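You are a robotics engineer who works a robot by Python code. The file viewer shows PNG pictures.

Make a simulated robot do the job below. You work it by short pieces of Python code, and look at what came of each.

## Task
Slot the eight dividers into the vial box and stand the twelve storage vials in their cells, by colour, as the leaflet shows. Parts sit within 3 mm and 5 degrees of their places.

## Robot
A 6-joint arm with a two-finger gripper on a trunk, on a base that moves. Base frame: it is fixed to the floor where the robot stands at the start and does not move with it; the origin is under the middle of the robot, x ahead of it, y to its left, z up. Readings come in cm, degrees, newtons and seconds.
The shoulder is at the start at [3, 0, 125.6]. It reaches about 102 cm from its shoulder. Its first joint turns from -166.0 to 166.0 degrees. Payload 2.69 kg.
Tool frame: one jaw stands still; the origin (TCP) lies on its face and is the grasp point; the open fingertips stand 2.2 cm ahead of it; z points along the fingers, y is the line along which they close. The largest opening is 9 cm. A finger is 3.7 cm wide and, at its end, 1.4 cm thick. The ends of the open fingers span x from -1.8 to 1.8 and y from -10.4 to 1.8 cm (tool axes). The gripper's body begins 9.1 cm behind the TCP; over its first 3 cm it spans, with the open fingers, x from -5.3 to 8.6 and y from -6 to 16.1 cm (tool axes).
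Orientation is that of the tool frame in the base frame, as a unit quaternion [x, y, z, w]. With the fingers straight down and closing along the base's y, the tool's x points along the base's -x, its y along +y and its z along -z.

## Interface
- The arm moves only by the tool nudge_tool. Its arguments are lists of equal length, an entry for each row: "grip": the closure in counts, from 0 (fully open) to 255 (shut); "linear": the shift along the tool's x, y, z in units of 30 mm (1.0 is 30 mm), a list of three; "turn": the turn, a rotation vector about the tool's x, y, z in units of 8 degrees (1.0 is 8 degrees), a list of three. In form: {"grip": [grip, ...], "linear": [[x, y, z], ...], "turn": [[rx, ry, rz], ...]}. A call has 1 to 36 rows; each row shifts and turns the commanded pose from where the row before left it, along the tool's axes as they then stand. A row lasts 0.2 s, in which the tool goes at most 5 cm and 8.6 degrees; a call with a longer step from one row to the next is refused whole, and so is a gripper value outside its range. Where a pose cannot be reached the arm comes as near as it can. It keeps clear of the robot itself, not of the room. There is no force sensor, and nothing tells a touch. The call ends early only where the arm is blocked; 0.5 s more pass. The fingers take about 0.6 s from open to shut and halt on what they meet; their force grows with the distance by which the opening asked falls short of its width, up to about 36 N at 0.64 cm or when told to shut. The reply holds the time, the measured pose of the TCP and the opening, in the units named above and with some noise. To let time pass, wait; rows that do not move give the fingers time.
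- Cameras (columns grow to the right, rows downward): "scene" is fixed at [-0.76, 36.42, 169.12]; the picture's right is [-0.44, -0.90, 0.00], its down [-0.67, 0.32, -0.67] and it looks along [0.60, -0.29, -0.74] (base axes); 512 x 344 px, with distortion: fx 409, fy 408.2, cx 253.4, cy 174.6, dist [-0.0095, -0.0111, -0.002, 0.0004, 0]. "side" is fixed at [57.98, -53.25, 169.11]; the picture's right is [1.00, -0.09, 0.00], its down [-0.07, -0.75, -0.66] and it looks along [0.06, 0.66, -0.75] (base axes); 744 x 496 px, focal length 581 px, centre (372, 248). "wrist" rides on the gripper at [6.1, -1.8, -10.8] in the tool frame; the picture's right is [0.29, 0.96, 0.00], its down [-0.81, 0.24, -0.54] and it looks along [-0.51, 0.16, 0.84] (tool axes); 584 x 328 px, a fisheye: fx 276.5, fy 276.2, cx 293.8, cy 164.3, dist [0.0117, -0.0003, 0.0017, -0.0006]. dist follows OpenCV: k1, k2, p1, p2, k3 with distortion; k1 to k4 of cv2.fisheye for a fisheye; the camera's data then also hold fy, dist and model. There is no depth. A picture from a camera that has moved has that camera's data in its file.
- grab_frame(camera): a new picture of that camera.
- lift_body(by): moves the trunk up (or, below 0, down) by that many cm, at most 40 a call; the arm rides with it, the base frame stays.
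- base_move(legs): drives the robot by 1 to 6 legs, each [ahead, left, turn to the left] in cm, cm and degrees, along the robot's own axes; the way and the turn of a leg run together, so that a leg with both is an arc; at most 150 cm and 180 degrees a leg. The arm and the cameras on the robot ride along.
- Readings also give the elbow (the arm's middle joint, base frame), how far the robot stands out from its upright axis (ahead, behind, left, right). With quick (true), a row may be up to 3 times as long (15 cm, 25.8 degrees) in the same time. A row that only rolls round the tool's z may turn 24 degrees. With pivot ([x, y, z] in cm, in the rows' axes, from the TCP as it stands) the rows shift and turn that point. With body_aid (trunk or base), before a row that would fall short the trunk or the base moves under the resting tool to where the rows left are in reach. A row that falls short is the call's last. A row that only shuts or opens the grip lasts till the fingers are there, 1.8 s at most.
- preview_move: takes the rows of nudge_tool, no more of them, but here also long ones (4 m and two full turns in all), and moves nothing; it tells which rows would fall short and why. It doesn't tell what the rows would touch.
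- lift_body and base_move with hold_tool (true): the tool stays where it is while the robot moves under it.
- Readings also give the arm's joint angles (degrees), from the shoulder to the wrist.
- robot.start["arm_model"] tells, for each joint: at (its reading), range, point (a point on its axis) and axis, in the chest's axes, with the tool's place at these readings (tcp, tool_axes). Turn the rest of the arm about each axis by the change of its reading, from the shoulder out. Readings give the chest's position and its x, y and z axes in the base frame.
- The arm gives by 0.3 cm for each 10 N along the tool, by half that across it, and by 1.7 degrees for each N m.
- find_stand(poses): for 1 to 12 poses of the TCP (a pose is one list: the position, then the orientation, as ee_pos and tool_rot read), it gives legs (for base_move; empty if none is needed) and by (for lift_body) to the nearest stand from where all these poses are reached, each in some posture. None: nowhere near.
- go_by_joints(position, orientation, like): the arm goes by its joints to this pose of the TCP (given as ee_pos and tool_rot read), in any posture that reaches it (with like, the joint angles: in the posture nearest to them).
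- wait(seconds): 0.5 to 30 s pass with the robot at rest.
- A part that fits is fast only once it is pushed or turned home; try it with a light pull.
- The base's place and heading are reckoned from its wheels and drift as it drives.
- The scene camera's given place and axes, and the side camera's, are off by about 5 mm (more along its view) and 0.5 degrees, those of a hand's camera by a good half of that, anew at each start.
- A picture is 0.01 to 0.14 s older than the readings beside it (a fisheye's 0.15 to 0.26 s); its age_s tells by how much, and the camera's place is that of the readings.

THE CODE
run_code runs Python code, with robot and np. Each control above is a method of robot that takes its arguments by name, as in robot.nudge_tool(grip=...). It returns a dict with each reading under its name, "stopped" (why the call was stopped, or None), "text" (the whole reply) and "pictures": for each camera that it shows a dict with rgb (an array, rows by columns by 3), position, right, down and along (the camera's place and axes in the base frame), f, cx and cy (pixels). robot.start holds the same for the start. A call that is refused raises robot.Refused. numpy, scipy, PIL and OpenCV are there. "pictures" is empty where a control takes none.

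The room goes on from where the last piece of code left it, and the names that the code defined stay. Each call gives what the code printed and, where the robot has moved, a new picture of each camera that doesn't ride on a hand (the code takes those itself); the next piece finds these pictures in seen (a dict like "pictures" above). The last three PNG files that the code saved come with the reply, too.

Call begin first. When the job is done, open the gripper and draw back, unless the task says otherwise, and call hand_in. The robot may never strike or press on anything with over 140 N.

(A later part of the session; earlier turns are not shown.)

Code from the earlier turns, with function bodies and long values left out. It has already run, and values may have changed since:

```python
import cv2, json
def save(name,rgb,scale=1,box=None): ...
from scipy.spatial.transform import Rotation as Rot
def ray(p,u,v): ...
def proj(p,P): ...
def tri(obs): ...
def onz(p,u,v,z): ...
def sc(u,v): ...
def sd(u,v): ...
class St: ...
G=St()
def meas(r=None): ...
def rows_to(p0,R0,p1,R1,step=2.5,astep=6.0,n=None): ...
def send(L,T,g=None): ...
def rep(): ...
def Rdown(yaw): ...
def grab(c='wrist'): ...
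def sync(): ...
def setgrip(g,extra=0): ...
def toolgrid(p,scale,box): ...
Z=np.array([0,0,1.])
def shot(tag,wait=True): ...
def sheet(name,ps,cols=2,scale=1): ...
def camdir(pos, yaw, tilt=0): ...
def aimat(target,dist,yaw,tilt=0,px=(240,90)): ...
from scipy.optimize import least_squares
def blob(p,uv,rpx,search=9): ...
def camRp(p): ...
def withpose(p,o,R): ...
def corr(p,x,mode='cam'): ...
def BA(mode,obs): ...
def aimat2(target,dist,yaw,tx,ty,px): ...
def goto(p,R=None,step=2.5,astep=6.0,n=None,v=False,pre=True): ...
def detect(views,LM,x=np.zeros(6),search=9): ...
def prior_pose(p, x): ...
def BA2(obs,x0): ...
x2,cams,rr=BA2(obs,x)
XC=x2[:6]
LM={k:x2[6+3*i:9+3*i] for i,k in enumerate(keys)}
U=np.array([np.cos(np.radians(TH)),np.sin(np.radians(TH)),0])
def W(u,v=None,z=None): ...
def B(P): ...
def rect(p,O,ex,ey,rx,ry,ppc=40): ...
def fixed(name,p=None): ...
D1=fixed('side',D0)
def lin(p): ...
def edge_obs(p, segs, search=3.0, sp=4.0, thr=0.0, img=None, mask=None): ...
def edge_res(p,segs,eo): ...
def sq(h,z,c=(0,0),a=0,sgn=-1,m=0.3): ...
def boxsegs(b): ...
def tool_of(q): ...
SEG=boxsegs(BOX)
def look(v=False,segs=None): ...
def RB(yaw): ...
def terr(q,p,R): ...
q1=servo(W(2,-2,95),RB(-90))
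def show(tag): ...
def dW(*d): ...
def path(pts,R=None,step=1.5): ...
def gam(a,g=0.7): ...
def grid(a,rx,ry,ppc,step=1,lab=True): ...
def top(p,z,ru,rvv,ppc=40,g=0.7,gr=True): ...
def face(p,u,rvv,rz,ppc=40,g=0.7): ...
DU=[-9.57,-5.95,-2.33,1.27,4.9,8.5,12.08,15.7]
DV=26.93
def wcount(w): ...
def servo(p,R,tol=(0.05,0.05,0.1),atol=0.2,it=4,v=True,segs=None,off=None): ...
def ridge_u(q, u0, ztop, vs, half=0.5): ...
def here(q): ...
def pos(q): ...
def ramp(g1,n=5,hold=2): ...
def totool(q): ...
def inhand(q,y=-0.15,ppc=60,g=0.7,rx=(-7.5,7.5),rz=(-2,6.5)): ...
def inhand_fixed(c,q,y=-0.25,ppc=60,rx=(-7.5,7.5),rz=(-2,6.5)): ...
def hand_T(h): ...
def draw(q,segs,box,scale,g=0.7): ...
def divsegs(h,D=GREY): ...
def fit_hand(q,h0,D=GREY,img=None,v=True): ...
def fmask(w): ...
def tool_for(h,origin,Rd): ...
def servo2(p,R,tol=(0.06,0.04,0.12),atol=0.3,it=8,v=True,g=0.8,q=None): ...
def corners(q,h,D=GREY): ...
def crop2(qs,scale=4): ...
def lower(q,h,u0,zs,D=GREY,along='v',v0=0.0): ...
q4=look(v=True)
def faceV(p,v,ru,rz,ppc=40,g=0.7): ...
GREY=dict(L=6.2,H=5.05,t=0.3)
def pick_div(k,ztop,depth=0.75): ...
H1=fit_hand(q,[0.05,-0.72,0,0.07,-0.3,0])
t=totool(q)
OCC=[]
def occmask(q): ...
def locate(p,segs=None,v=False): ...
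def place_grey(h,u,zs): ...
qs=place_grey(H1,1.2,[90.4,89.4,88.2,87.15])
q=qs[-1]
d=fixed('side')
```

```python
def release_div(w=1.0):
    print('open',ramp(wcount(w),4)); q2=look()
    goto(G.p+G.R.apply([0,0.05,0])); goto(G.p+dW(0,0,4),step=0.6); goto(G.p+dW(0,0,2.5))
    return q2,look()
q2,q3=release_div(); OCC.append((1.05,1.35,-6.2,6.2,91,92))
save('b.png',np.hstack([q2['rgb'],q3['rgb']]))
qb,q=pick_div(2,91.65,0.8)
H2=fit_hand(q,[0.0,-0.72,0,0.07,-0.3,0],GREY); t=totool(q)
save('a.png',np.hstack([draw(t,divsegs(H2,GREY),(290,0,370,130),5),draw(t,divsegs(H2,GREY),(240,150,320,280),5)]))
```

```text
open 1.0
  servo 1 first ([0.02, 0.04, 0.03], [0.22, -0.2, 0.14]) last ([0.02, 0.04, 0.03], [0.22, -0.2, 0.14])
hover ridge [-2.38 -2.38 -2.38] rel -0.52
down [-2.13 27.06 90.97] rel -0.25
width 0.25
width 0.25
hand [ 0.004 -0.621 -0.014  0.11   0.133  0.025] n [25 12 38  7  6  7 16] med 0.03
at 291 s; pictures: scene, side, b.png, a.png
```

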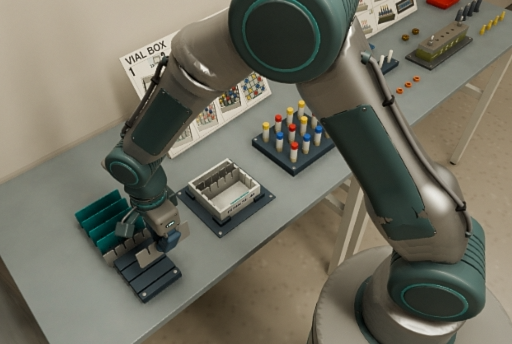

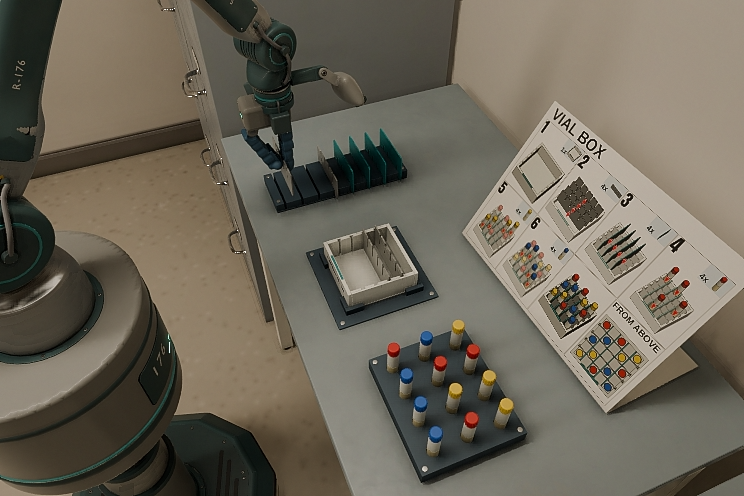

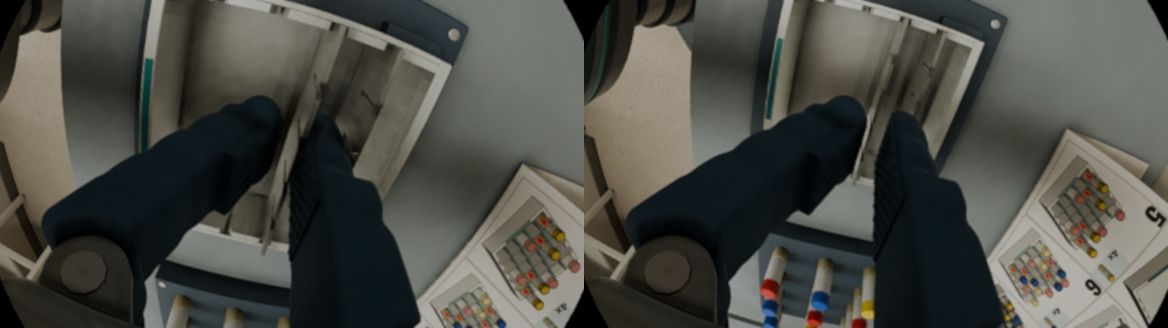

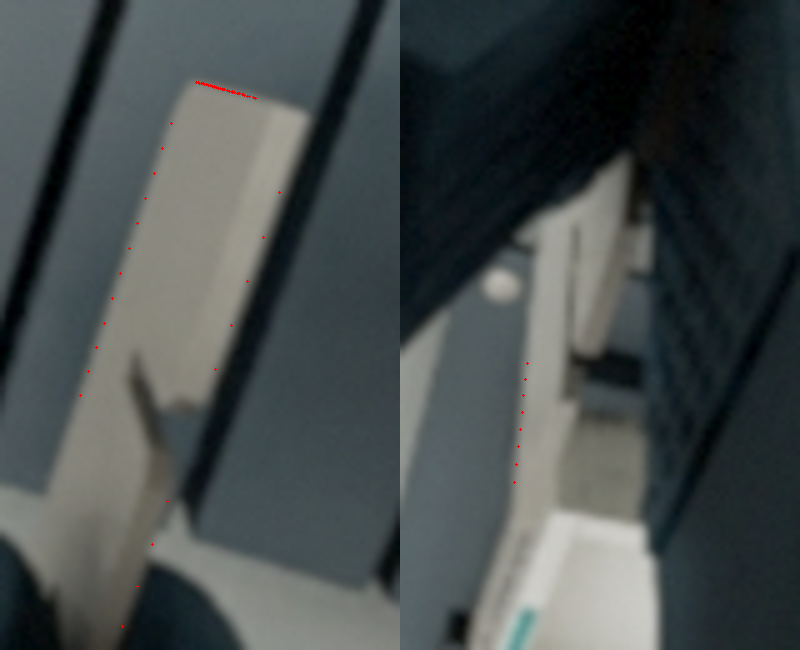

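```python
qs=place_grey(H2,-1.2,[90.4,89.4,88.2,87.15]); q=qs[-1]
save('a.png',crop2(qs),2.5)
d=fixed('side'); save('b.png',d['rgb'],6,(315,190,435,315))
```

```text
servo 5 first ([-0.14, 0.05, 0.17], [0.06, 0.33, 0.17]) last ([0.03, -0.02, -0.07], [0.15, 0.04, 0.17])
[[-1.19  6.19 91.37]
 [-1.15 -6.21 91.33]]
  -> 90.4 [[-1.23, 6.27, 90.58], [-1.21, -6.12, 90.51]] 0.25
  -> 89.4 [[-1.22, 6.27, 89.33], [-1.2, -6.13, 89.31]] 0.25
  -> 88.2 [[-1.21, 6.21, 88.09], [-1.19, -6.19, 88.07]] 0.25
  -> 87.15 [[-1.23, 6.25, 87.2], [-1.21, -6.15, 87.19]] 0.25
at 308 s; pictures: scene, side, a.png, b.png
```

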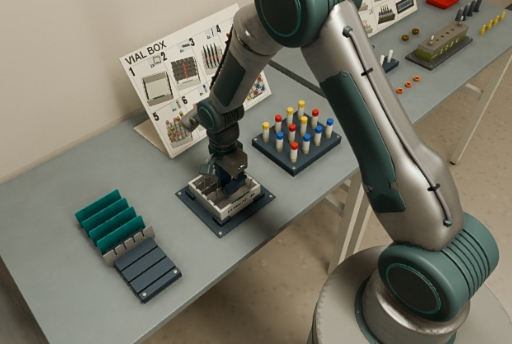

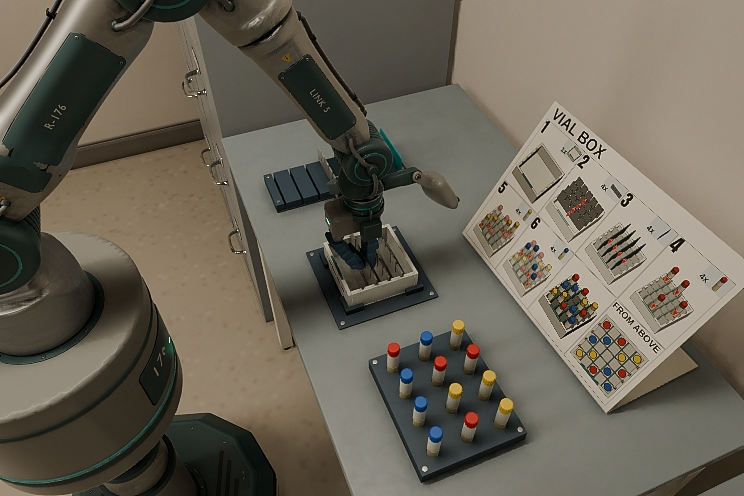

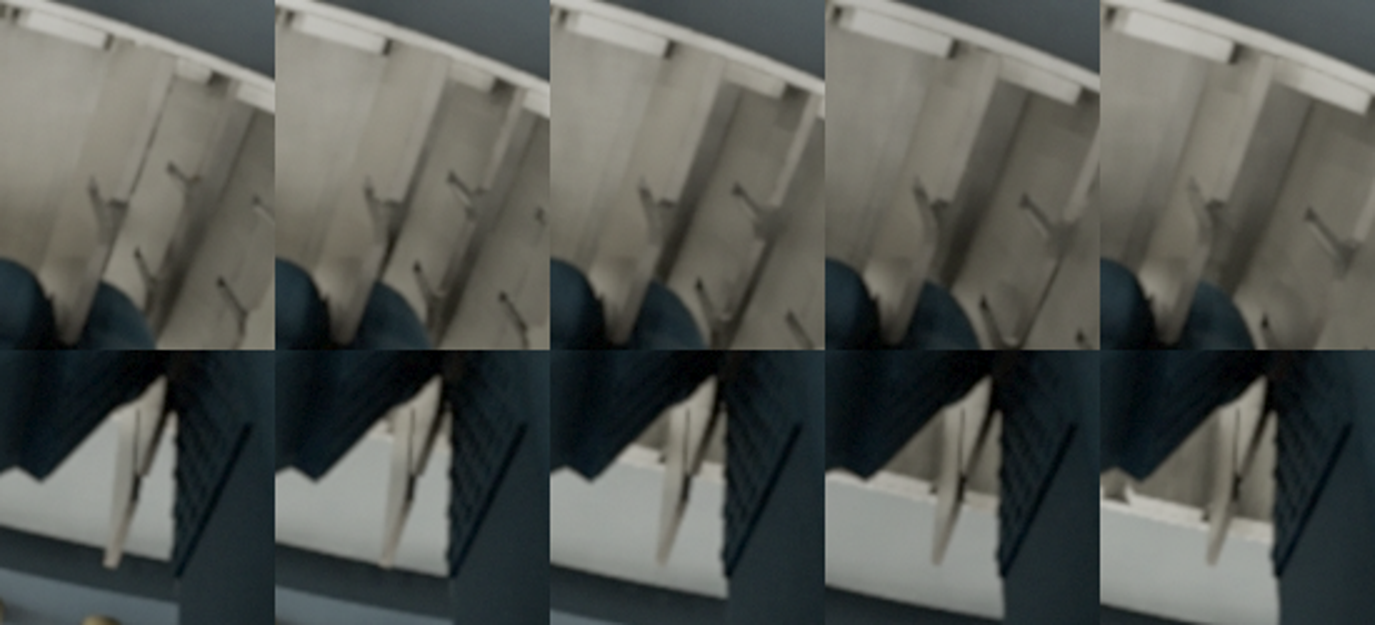

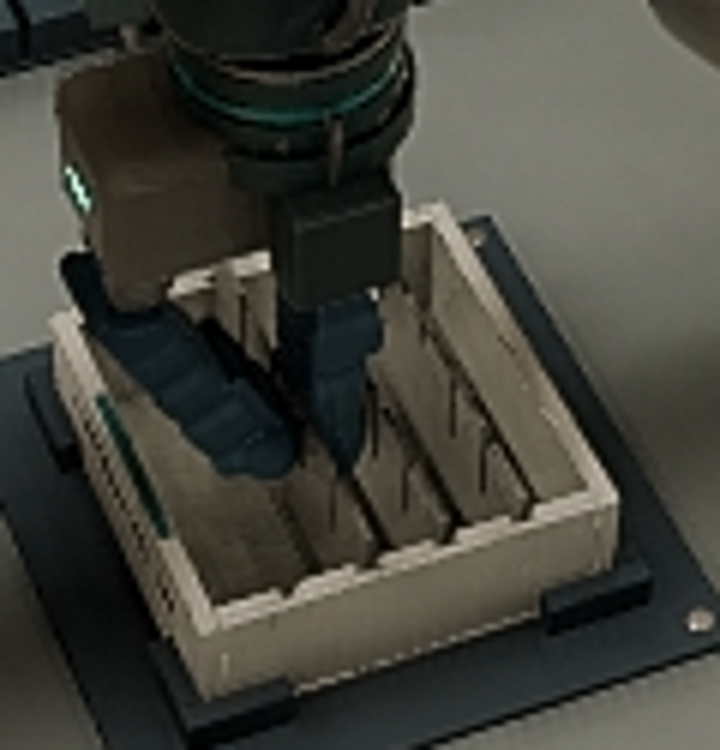

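```python
q2,q3=release_div(0.9); OCC.append((-1.35,-1.05,-6.2,6.2,91,92))
save('b.png',np.hstack([q2['rgb'],q3['rgb']]))
qb,q=pick_div(3,91.6,0.72)
H3=fit_hand(q,[0.0,-0.65,0,0.08,-0.1,0],GREY); t=totool(q)
save('a.png',np.hstack([draw(t,divsegs(H3,GREY),(290,0,370,130),5),draw(t,divsegs(H3,GREY),(240,150,320,280),5)]))
```

```text
open 0.76
  servo 2 first ([-0.05, 0.14, 0.02], [0.03, -0.06, 0.16]) last ([0.05, -0.01, 0.12], [0.05, -0.07, 0.1])
hover ridge [1.28 1.3  1.3 ] rel -0.47
down [ 1.73 26.83 90.86] rel -0.43
down [ 1.53 26.83 90.85] rel -0.21
width 0.27
width 0.22
hand [ 0.939 -0.538  0.306  0.013  0.068  0.055] n [25 15 37  0  0  0 16] med 0.04
at 344 s; pictures: scene, side, b.png, a.png
```

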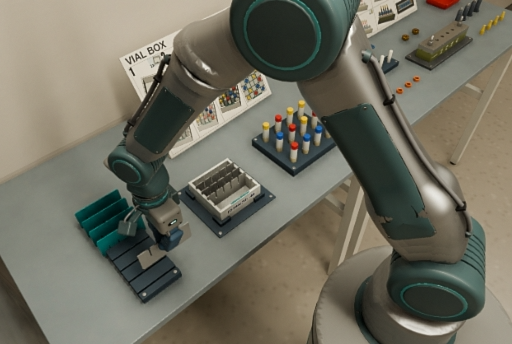

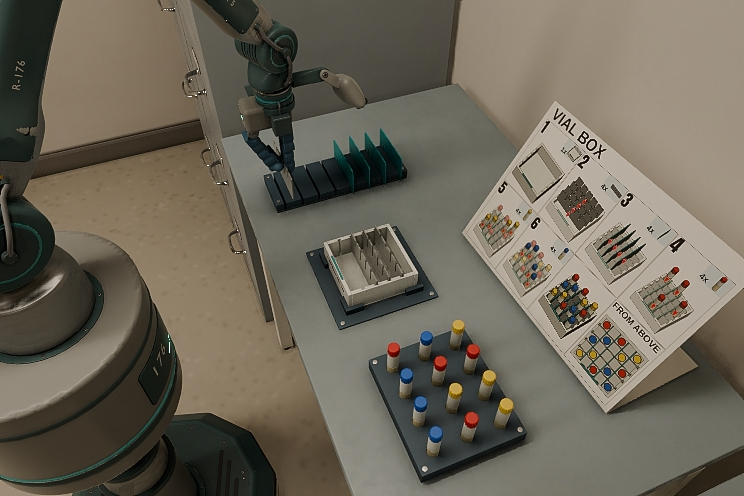

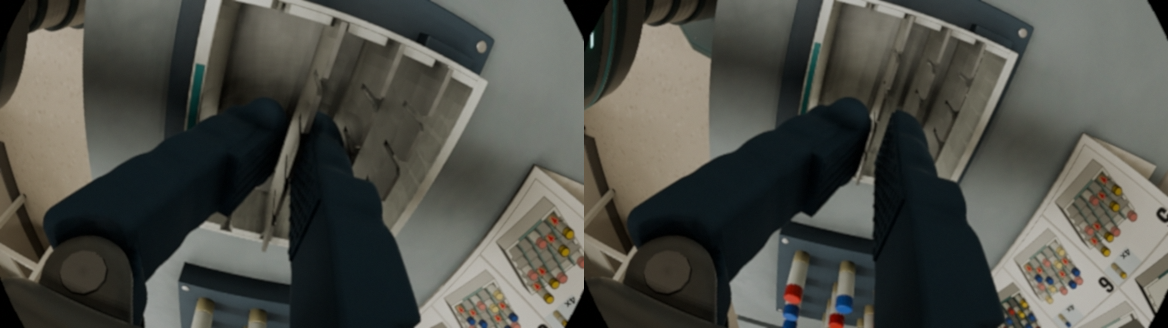

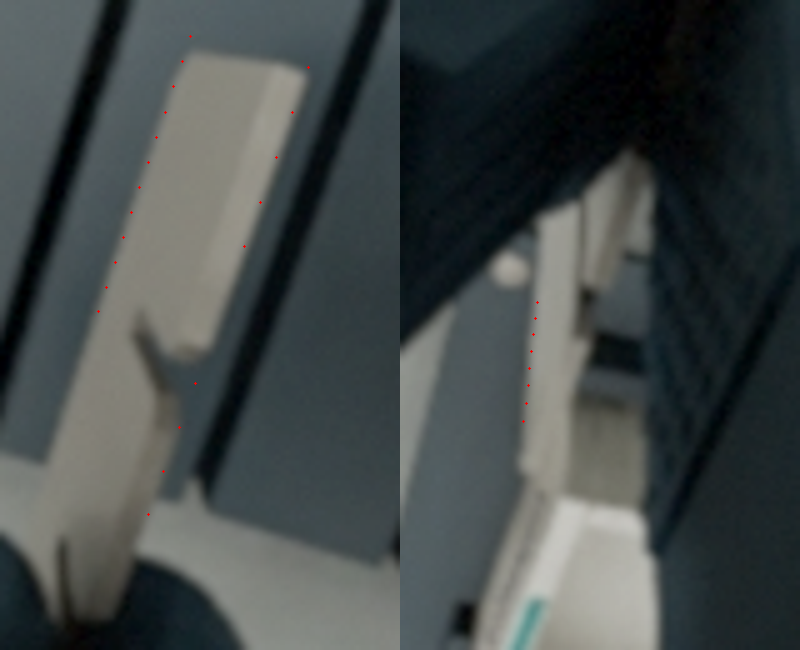

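```python
H3=fit_hand(q,[0.3,-0.65,0,0.08,-0.1,0],GREY); t=totool(q)
save('a.png',np.hstack([draw(t,divsegs(H3,GREY),(290,0,370,130),5),draw(t,divsegs(H3,GREY),(240,150,320,280),5)]))
save('b.png',np.vstack([inhand(q,-0.22),inhand_fixed(fixed('scene'),q)]))
save('c.png',crop2([qb,q]),3)
```

```text
hand [ 0.279 -0.196  0.05   0.097  0.441 -0.131] n [24 17 37  7  6  7 15] med 0.06
at 344 s; pictures: a.png, b.png, c.png
```

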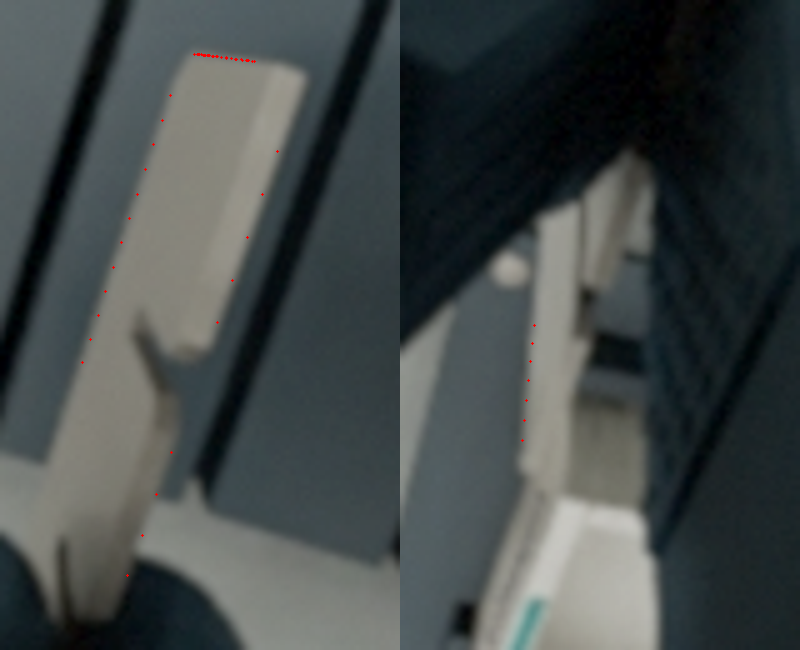

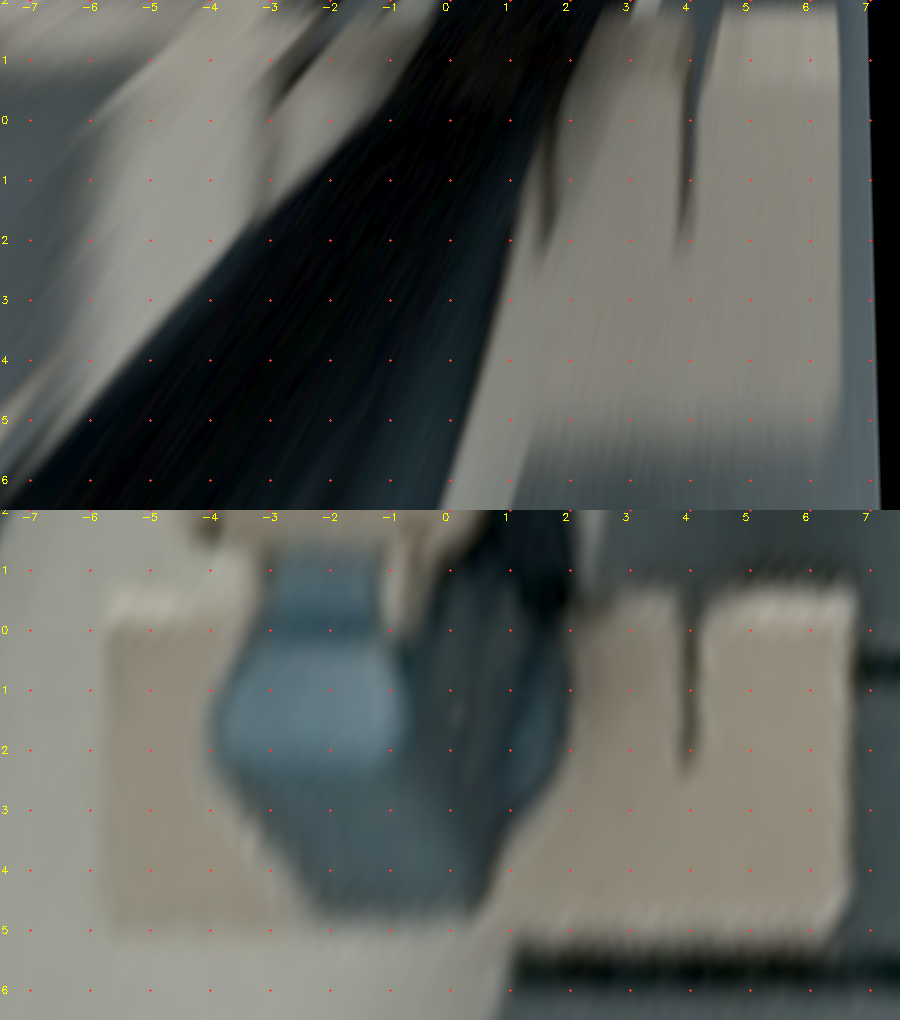

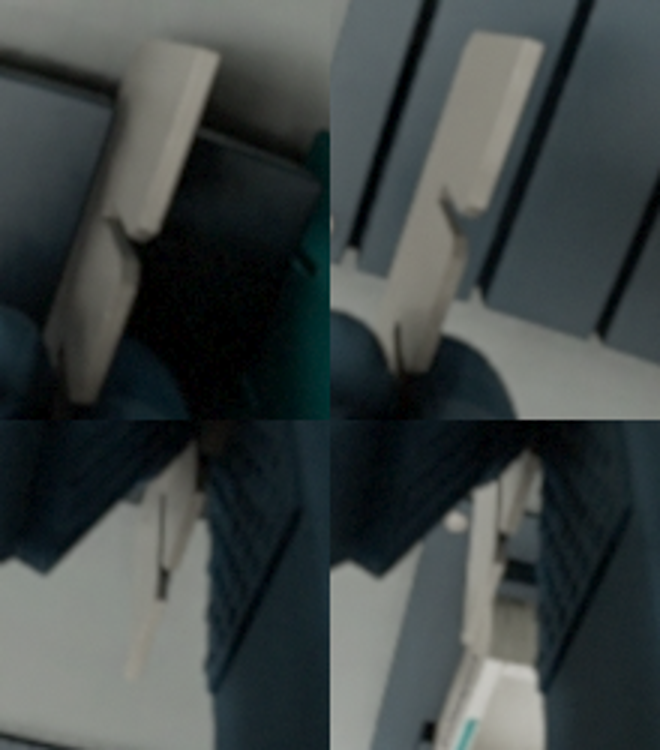

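```python
qa=q
qq=look(); qq2=look()
for x in (qa,qq,qq2): H3=fit_hand(x,[0.29,0.0,0,0.1,0.2,0],GREY)
print(G.last['width'],G.last['clock'])
t=totool(qq2)
save('a.png',np.hstack([draw(t,divsegs(H3,GREY),(290,0,370,130),5),draw(t,divsegs(H3,GREY),(240,150,320,280),5)]))
save('c.png',crop2([qa,qq2]),3)
```

```text
hand [ 0.288  0.    -0.004  0.123  0.625  0.024] n [23 16 37  7  6  7 15] med 0.04
hand [ 0.287  0.001 -0.005  0.123  0.62   0.024] n [23 17 37  7  6  7 15] med 0.04
hand [ 0.287 -0.002 -0.033  0.124  0.634  0.018] n [23 16 37  7  6  7 15] med 0.04
0.22 345.3
at 345 s; pictures: scene, side, a.png, c.png
```

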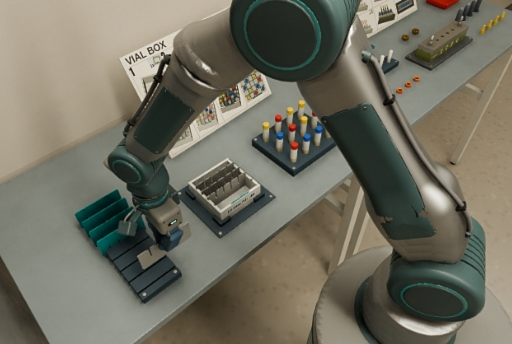

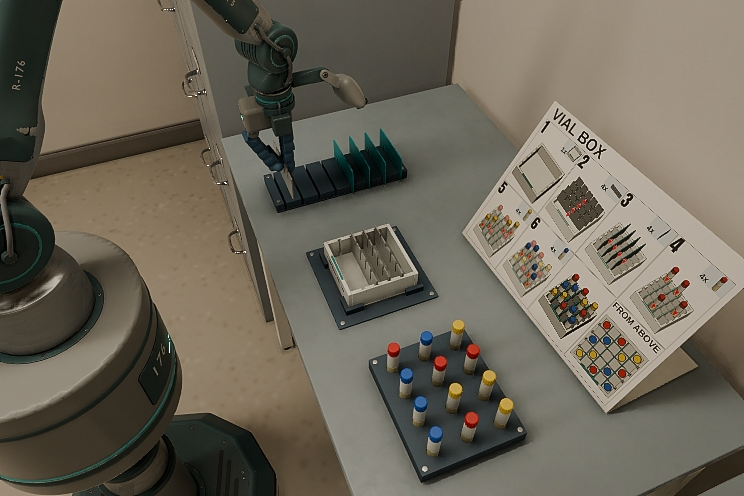

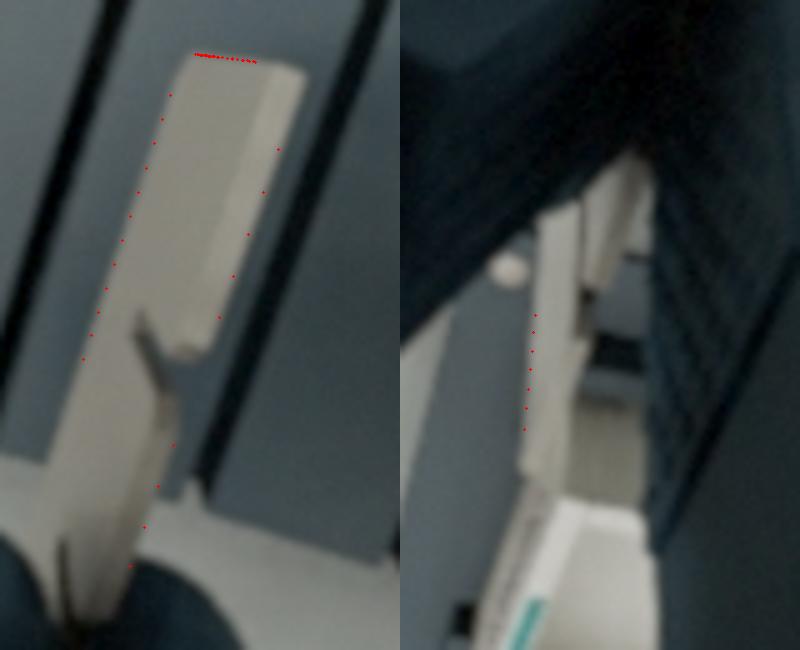

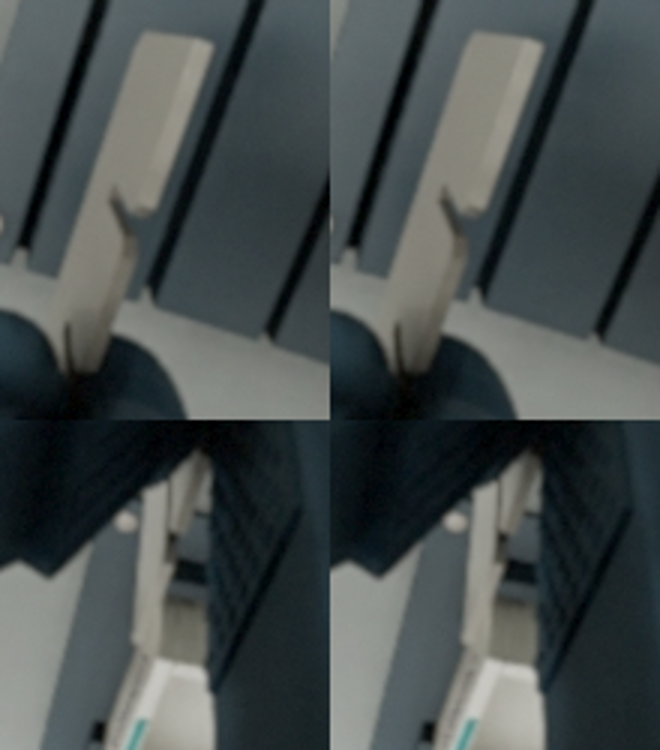

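```python
def place_grey(h,u,zs):
    goto(W(u,3,99.3),step=1.2)
    pt_,Rt_=tool_for(h,W(u+0.15,0,91.02+0.45+GREY['H']),RB(-90))
    goto(pt_+dW(0,0,1.5),Rt_,step=1); goto(pt_,step=0.8)
    q=servo2(pt_,Rt_); print(corners(q,h,GREY).round(2),G.last['width'])
    assert np.abs(corners(q,h,GREY).mean(0)[:2]-[u,0]).max()<0.1 and G.last['width']>0.15
    return lower(q,h,u,zs,GREY)
qs=place_grey(H3,-3.6,[90.4,89.4,88.4,87.65]); q=qs[-1]; print(pos(q))
save('a.png',crop2(qs),2.5)
d=fixed('side'); save('b.png',d['rgb'],6,(300,190,435,315))
```

```text
servo 2 first ([-0.17, -0.08, -0.1], [-0.17, -0.06, -0.34]) last ([-0.02, -0.01, -0.01], [-0.13, 0.12, 0.09])
[[-3.65  6.18 91.45]
 [-3.63 -6.22 91.48]] 0.22
  -> 90.4 [[-3.57, 6.18, 90.31], [-3.53, -6.22, 90.32]] 0.22
  -> 89.4 [[-3.63, 6.21, 89.46], [-3.59, -6.19, 89.49]] 0.22
  -> 88.4 [[-3.64, 6.23, 88.34], [-3.61, -6.17, 88.37]] 0.22
  -> 87.65 [[-3.64, 6.24, 87.67], [-3.6, -6.16, 87.71]] 0.22
[-3.6  -0.23 92.74]
at 360 s; pictures: scene, side, a.png, b.png
```

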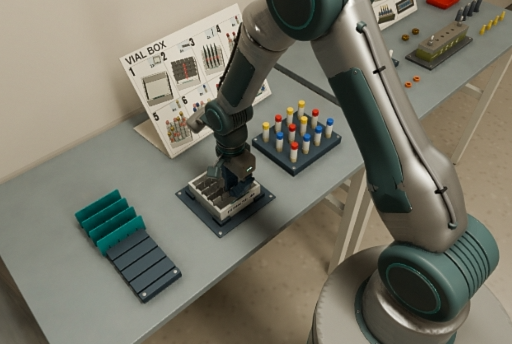

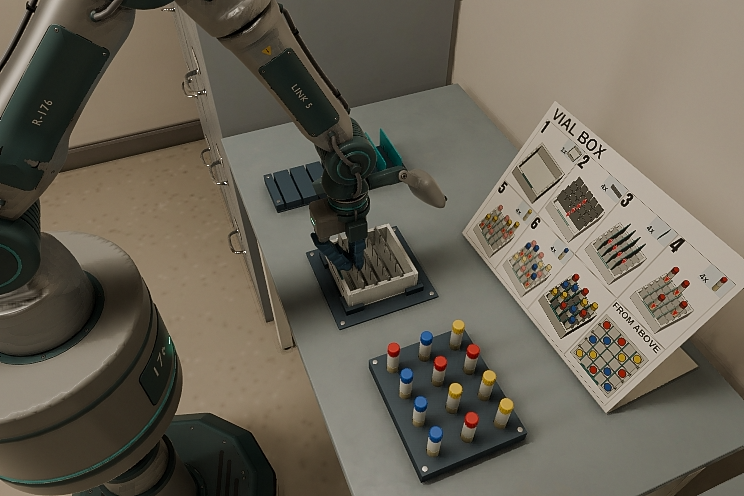

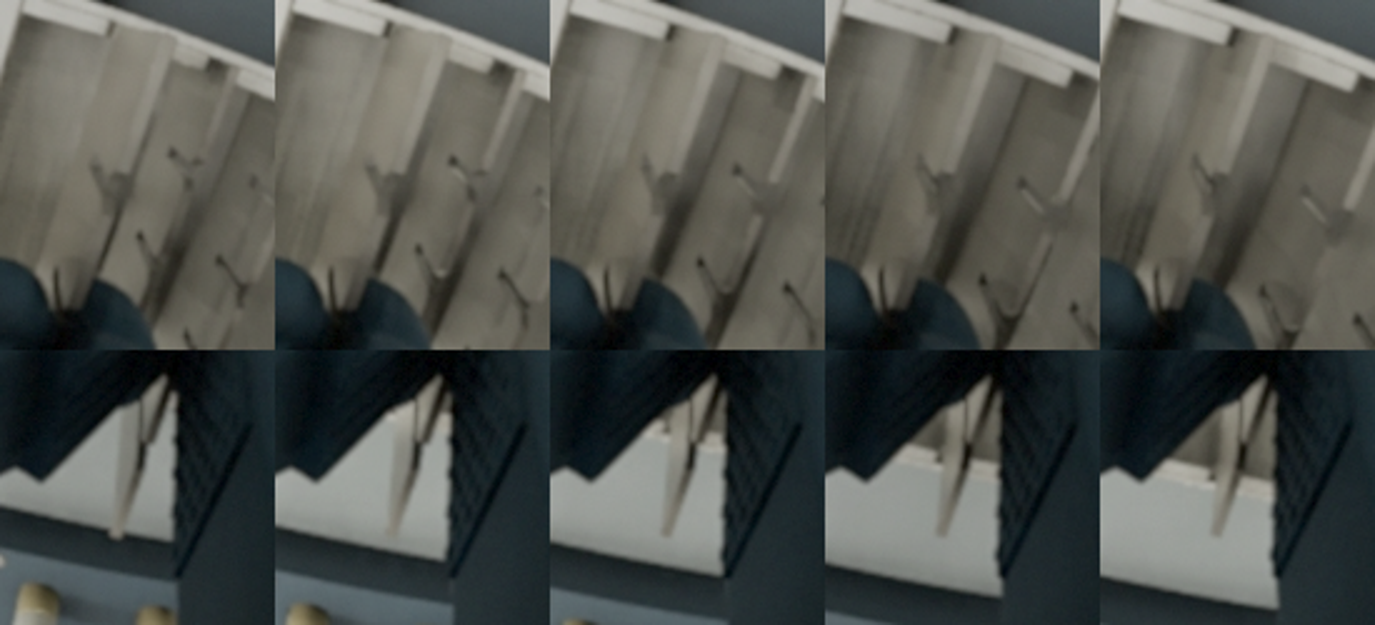

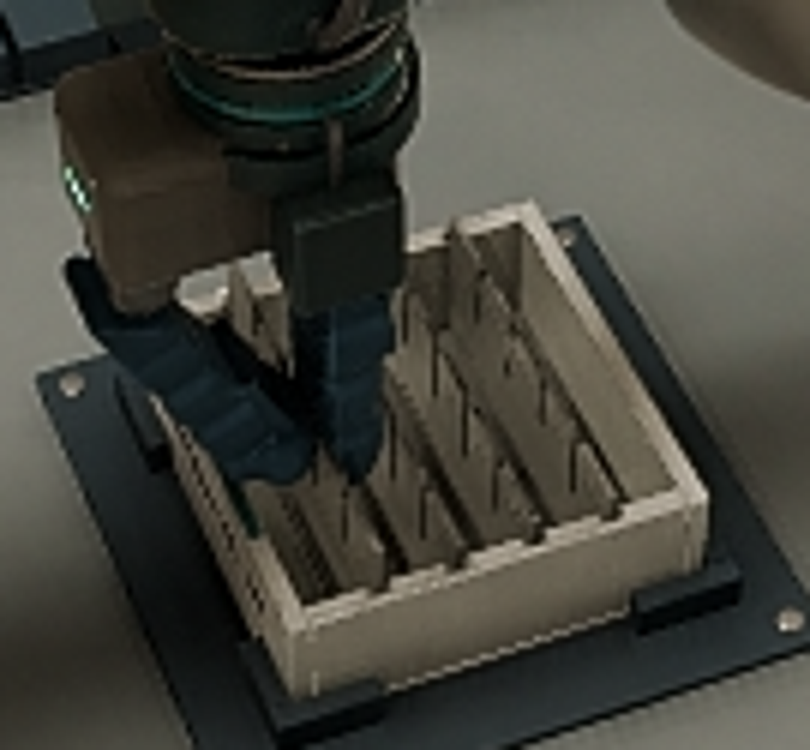

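```python
q2,q3=release_div(0.8); OCC.append((-3.75,-3.45,-6.2,6.2,91,92))
goto(W(-3,0,100)); setgrip(0)
goto(W(-4,3.5,98),RB(0)); qA=look(v=True)
goto(W(-9,4,99),RB(0)); qB=look(v=True)
goto(W(3,3,98),RB(0)); qC=look(v=True)
sheet('a.png',[top(qA,92,(-7.5,7.5),(-7.5,7.5),42),top(qB,92,(-7.5,7.5),(-7.5,7.5),42),top(qC,92,(-7.5,7.5),(-7.5,7.5),42),top(fixed('side'),92,(-7.5,7.5),(-7.5,7.5),42)])
sheet('b.png',[face(qB,u-0.15,(-7.5,7.5),(88,93),42) for u in (-3.6,-1.2,1.2,3.6)])
```

```text
open 0.9
loc: edges 291 pts 3 med 0.16302278977873683 d [-0.013 -0.014  0.028] [0.03 0.05 0.03]
loc: edges 244 pts 5 med 0.16761204554198444 d [-0.012 -0.06   0.031] [-0.02  0.01 -0.02]
loc: edges 234 pts 1 med 0.23151672840891144 d [-0.024 -0.052  0.052] [ 0.04  0.09 -0.01]
at 374 s; pictures: scene, side, a.png, b.png
```

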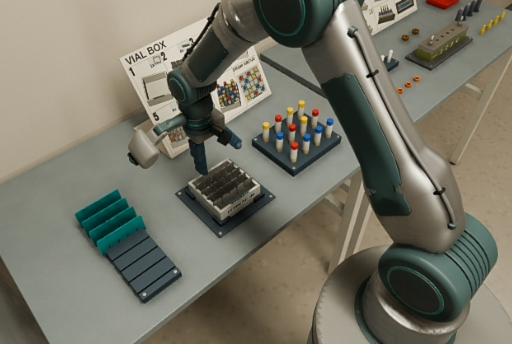

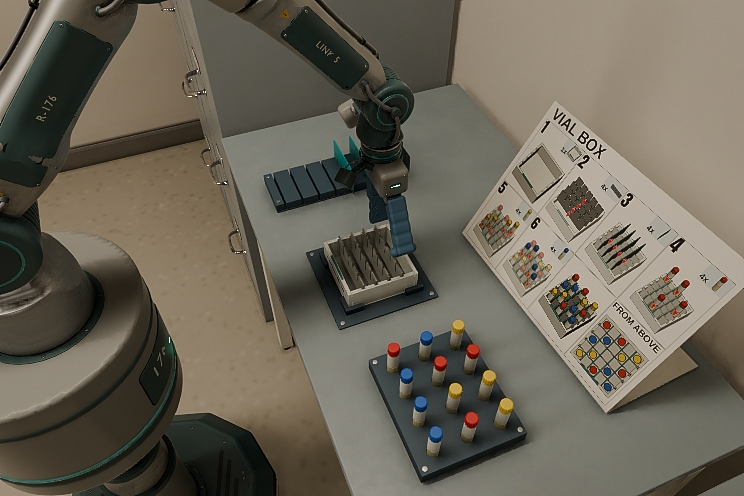

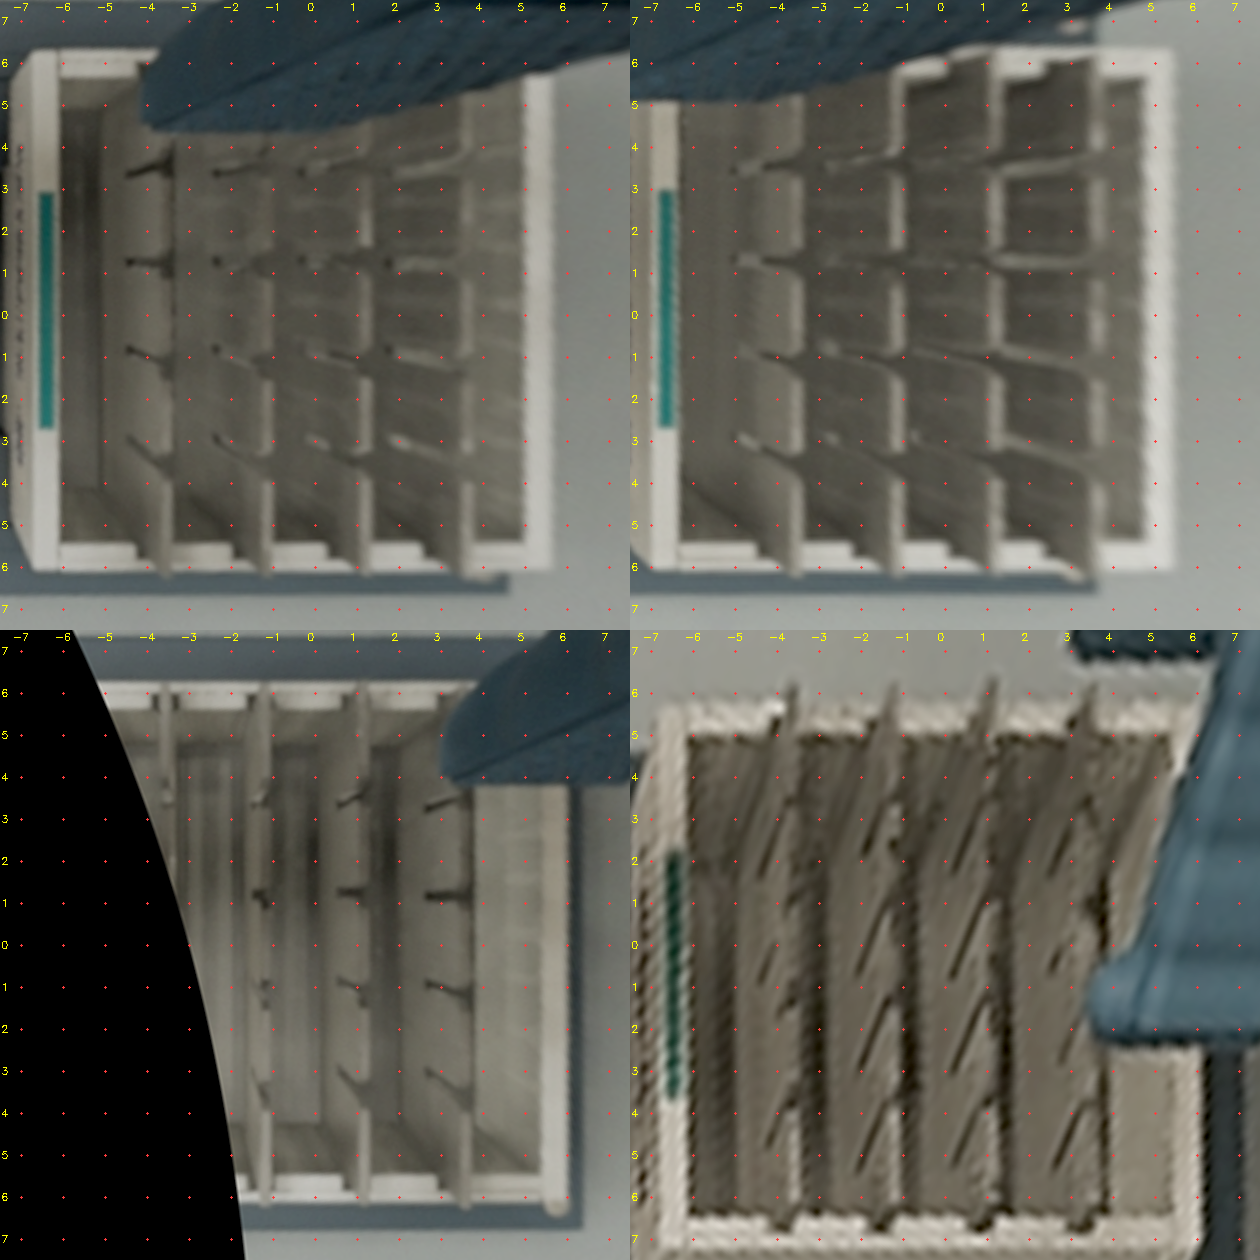

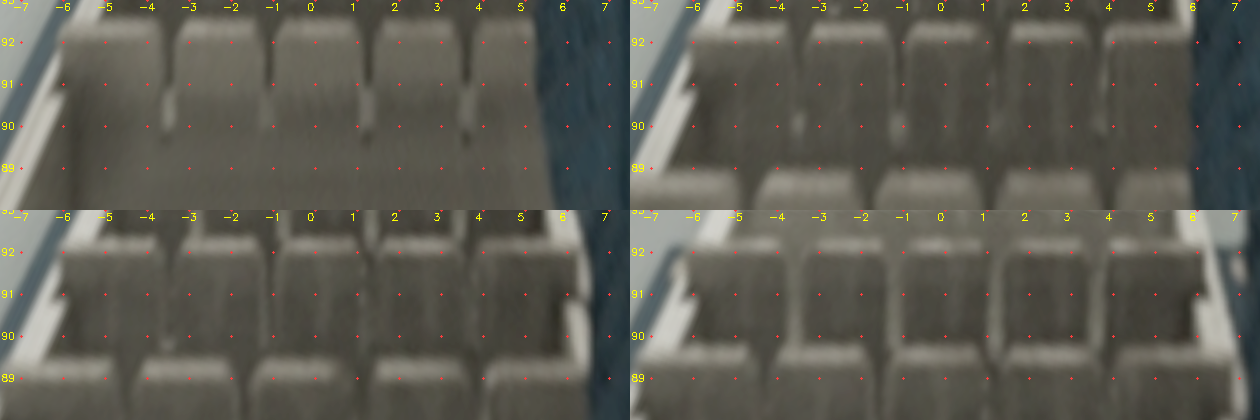

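```python
TEAL=dict(L=5.8,H=6.0,t=0.3)
def approach_div(k,ztop,depth):
    setgrip(wcount(2.0))
    R=RB(-90)
    goto(np.array([G.p[0],G.p[1],max(G.p[2],100)]))
    if (G.R.inv()*R).magnitude()>0.3: goto(W(0,8,101),R)
    goto(W(DU[k]+0.45,DV,100),R)
    goto(W(DU[k]+0.45,DV,ztop+2.9),R)
    q=servo2(G.p,R,tol=(0.1,0.08,0.15),atol=0.22,it=5)
    ru=ridge_u(q,DU[k],ztop,[29.6,30.3,31.0]); rel=np.median(ru)-B(q['tp'])[0]; print('hover ridge',ru.round(2),'rel',rel.round(2))
    assert -0.7<rel<-0.25
    goto(G.p+dW(rel+0.35,0,ztop-depth-G.p[2]),step=0.8)
    for i in range(4):
        q=look(); ru=ridge_u(q,DU[k],ztop+(B(q['tp'])[2]-(ztop-depth))*0,[30.2,30.7,31.2]); rel=np.median(ru)-B(q['tp'])[0]; print('down',pos(q),ru.round(2),'rel',rel.round(2))
        if rel>-0.18: break
        goto(G.p+dW(max(rel+0.12,-0.35),0,0))
    return q
q=approach_div(4,92.42,1.1)
save('a.png',gam(q['rgb']),2)
save('b.png',top(q,92.42,(2,10),(25,34),80))
```

```text
servo 3 first ([0.04, 0.11, 0.21], [0.16, -0.12, 0.02]) last ([0.0, 0.02, 0.0], [0.18, -0.14, 0.04])
hover ridge [4.83 4.83 4.83] rel -0.52
down [ 5.21 26.87 91.24] [4.87 4.87 4.87] rel -0.34
down [ 5.02 26.82 91.21] [4.87 4.87 4.89] rel -0.15
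at 388 s; pictures: scene, side, a.png, b.png
```

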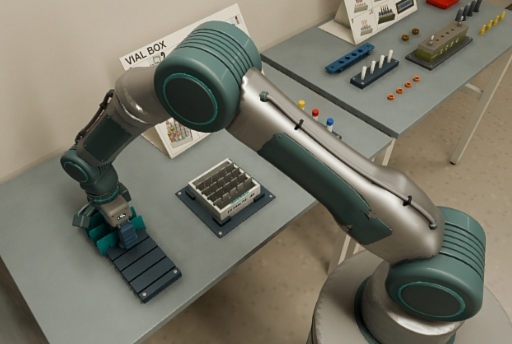

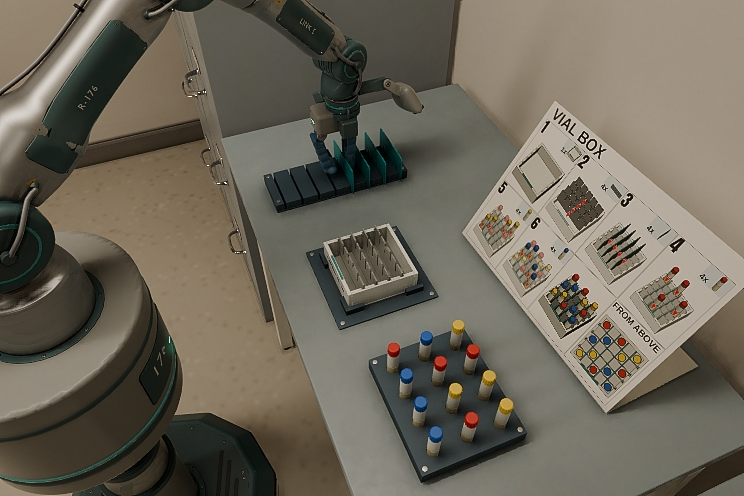

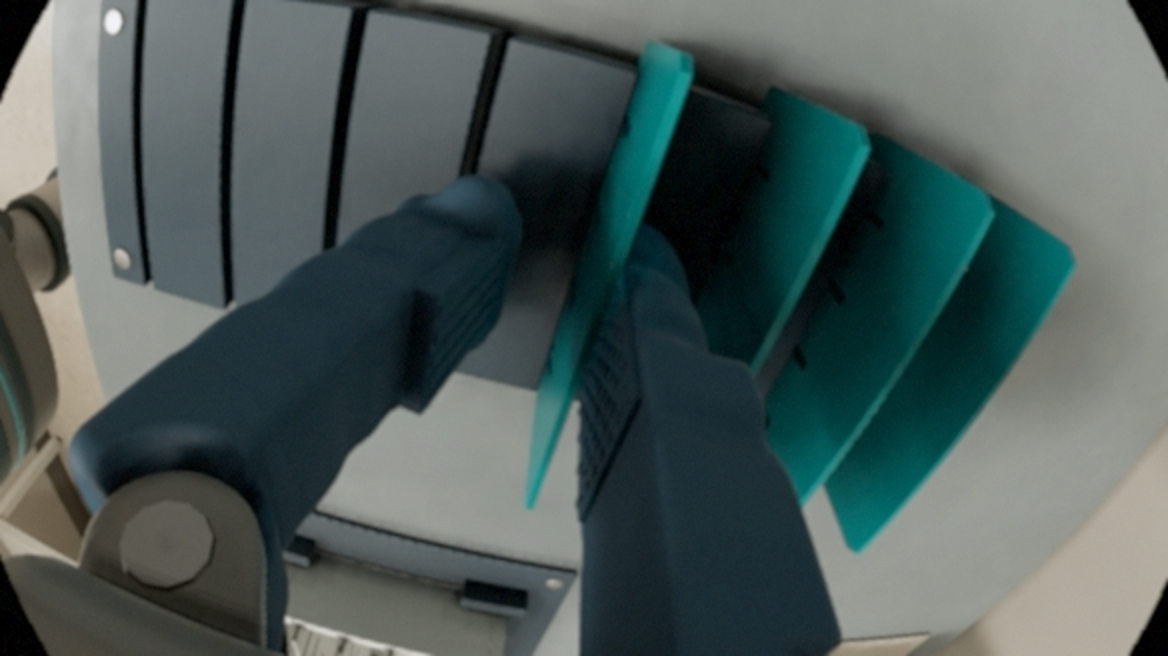

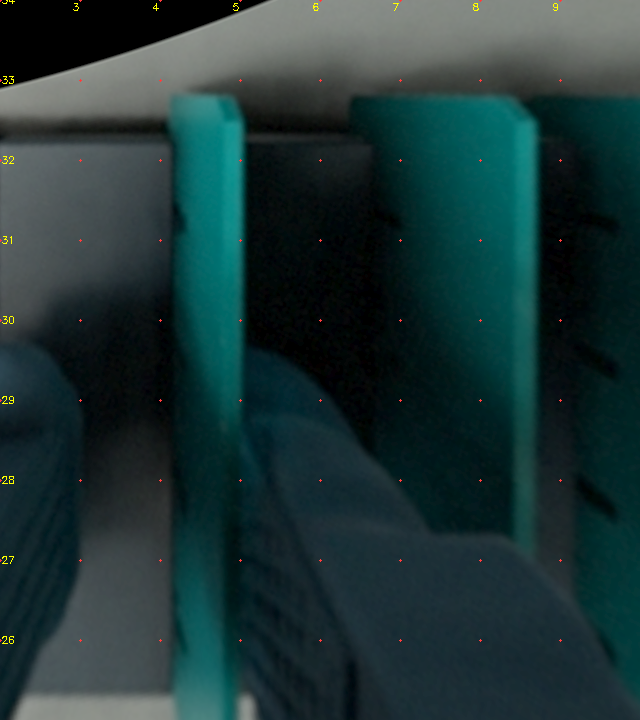

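```python
def red(q): return (q['rgb'][...,0].astype(np.float32)/255)**2.2
def lift_teal():
    w=ramp(255,4); print('width',w); assert 0.12<w<0.4
    qb=look()
    goto(G.p+dW(0,0,2.2),step=0.4); qm=look()
    goto(G.p+dW(0,0,6.3),step=1.5)
    goto(W(-12.5,11,G.p[2]))
    q=look(); print('width',G.last['width'])
    return qb,qm,q
def fit_teal(q,z0):
    t=totool(q); best=None
    for x0 in (-0.25,0,0.25):
        eo=edge_obs(t,divsegs([x0,z0,0,0.09,0,0],TEAL),3,sp=1.5,mask=np.zeros((328,584),np.uint8),img=red(q))
        s_=sum(e[4] for e in eo if e[0] in(3,4,5))
        if best is None or s_>best[0]: best=(s_,x0)
    h=fit_hand(q,[best[1],z0,0,0.09,0,0],TEAL,img=red(q))
    save('a.png',np.hstack([draw(t,divsegs(h,TEAL),(290,0,370,130),5),draw(t,divsegs(h,TEAL),(240,150,320,280),5)]))
    return h
qb,qm,q=lift_teal()
save('c.png',crop2([qb,qm,q]),3)
H4=fit_teal(q,-1.15)
save('b.png',np.vstack([inhand(q,-0.21,rz=(-2,6)),inhand_fixed(fixed('scene'),q,rz=(-2,6))]))
```

```text
width 0.24
width 0.24
hand [ 0.167 -1.28   0.127  0.134  0.487  0.077] n [19 12 28 10  9 10 17] med 0.05
at 397 s; pictures: scene, side, c.png, a.png, b.png
```

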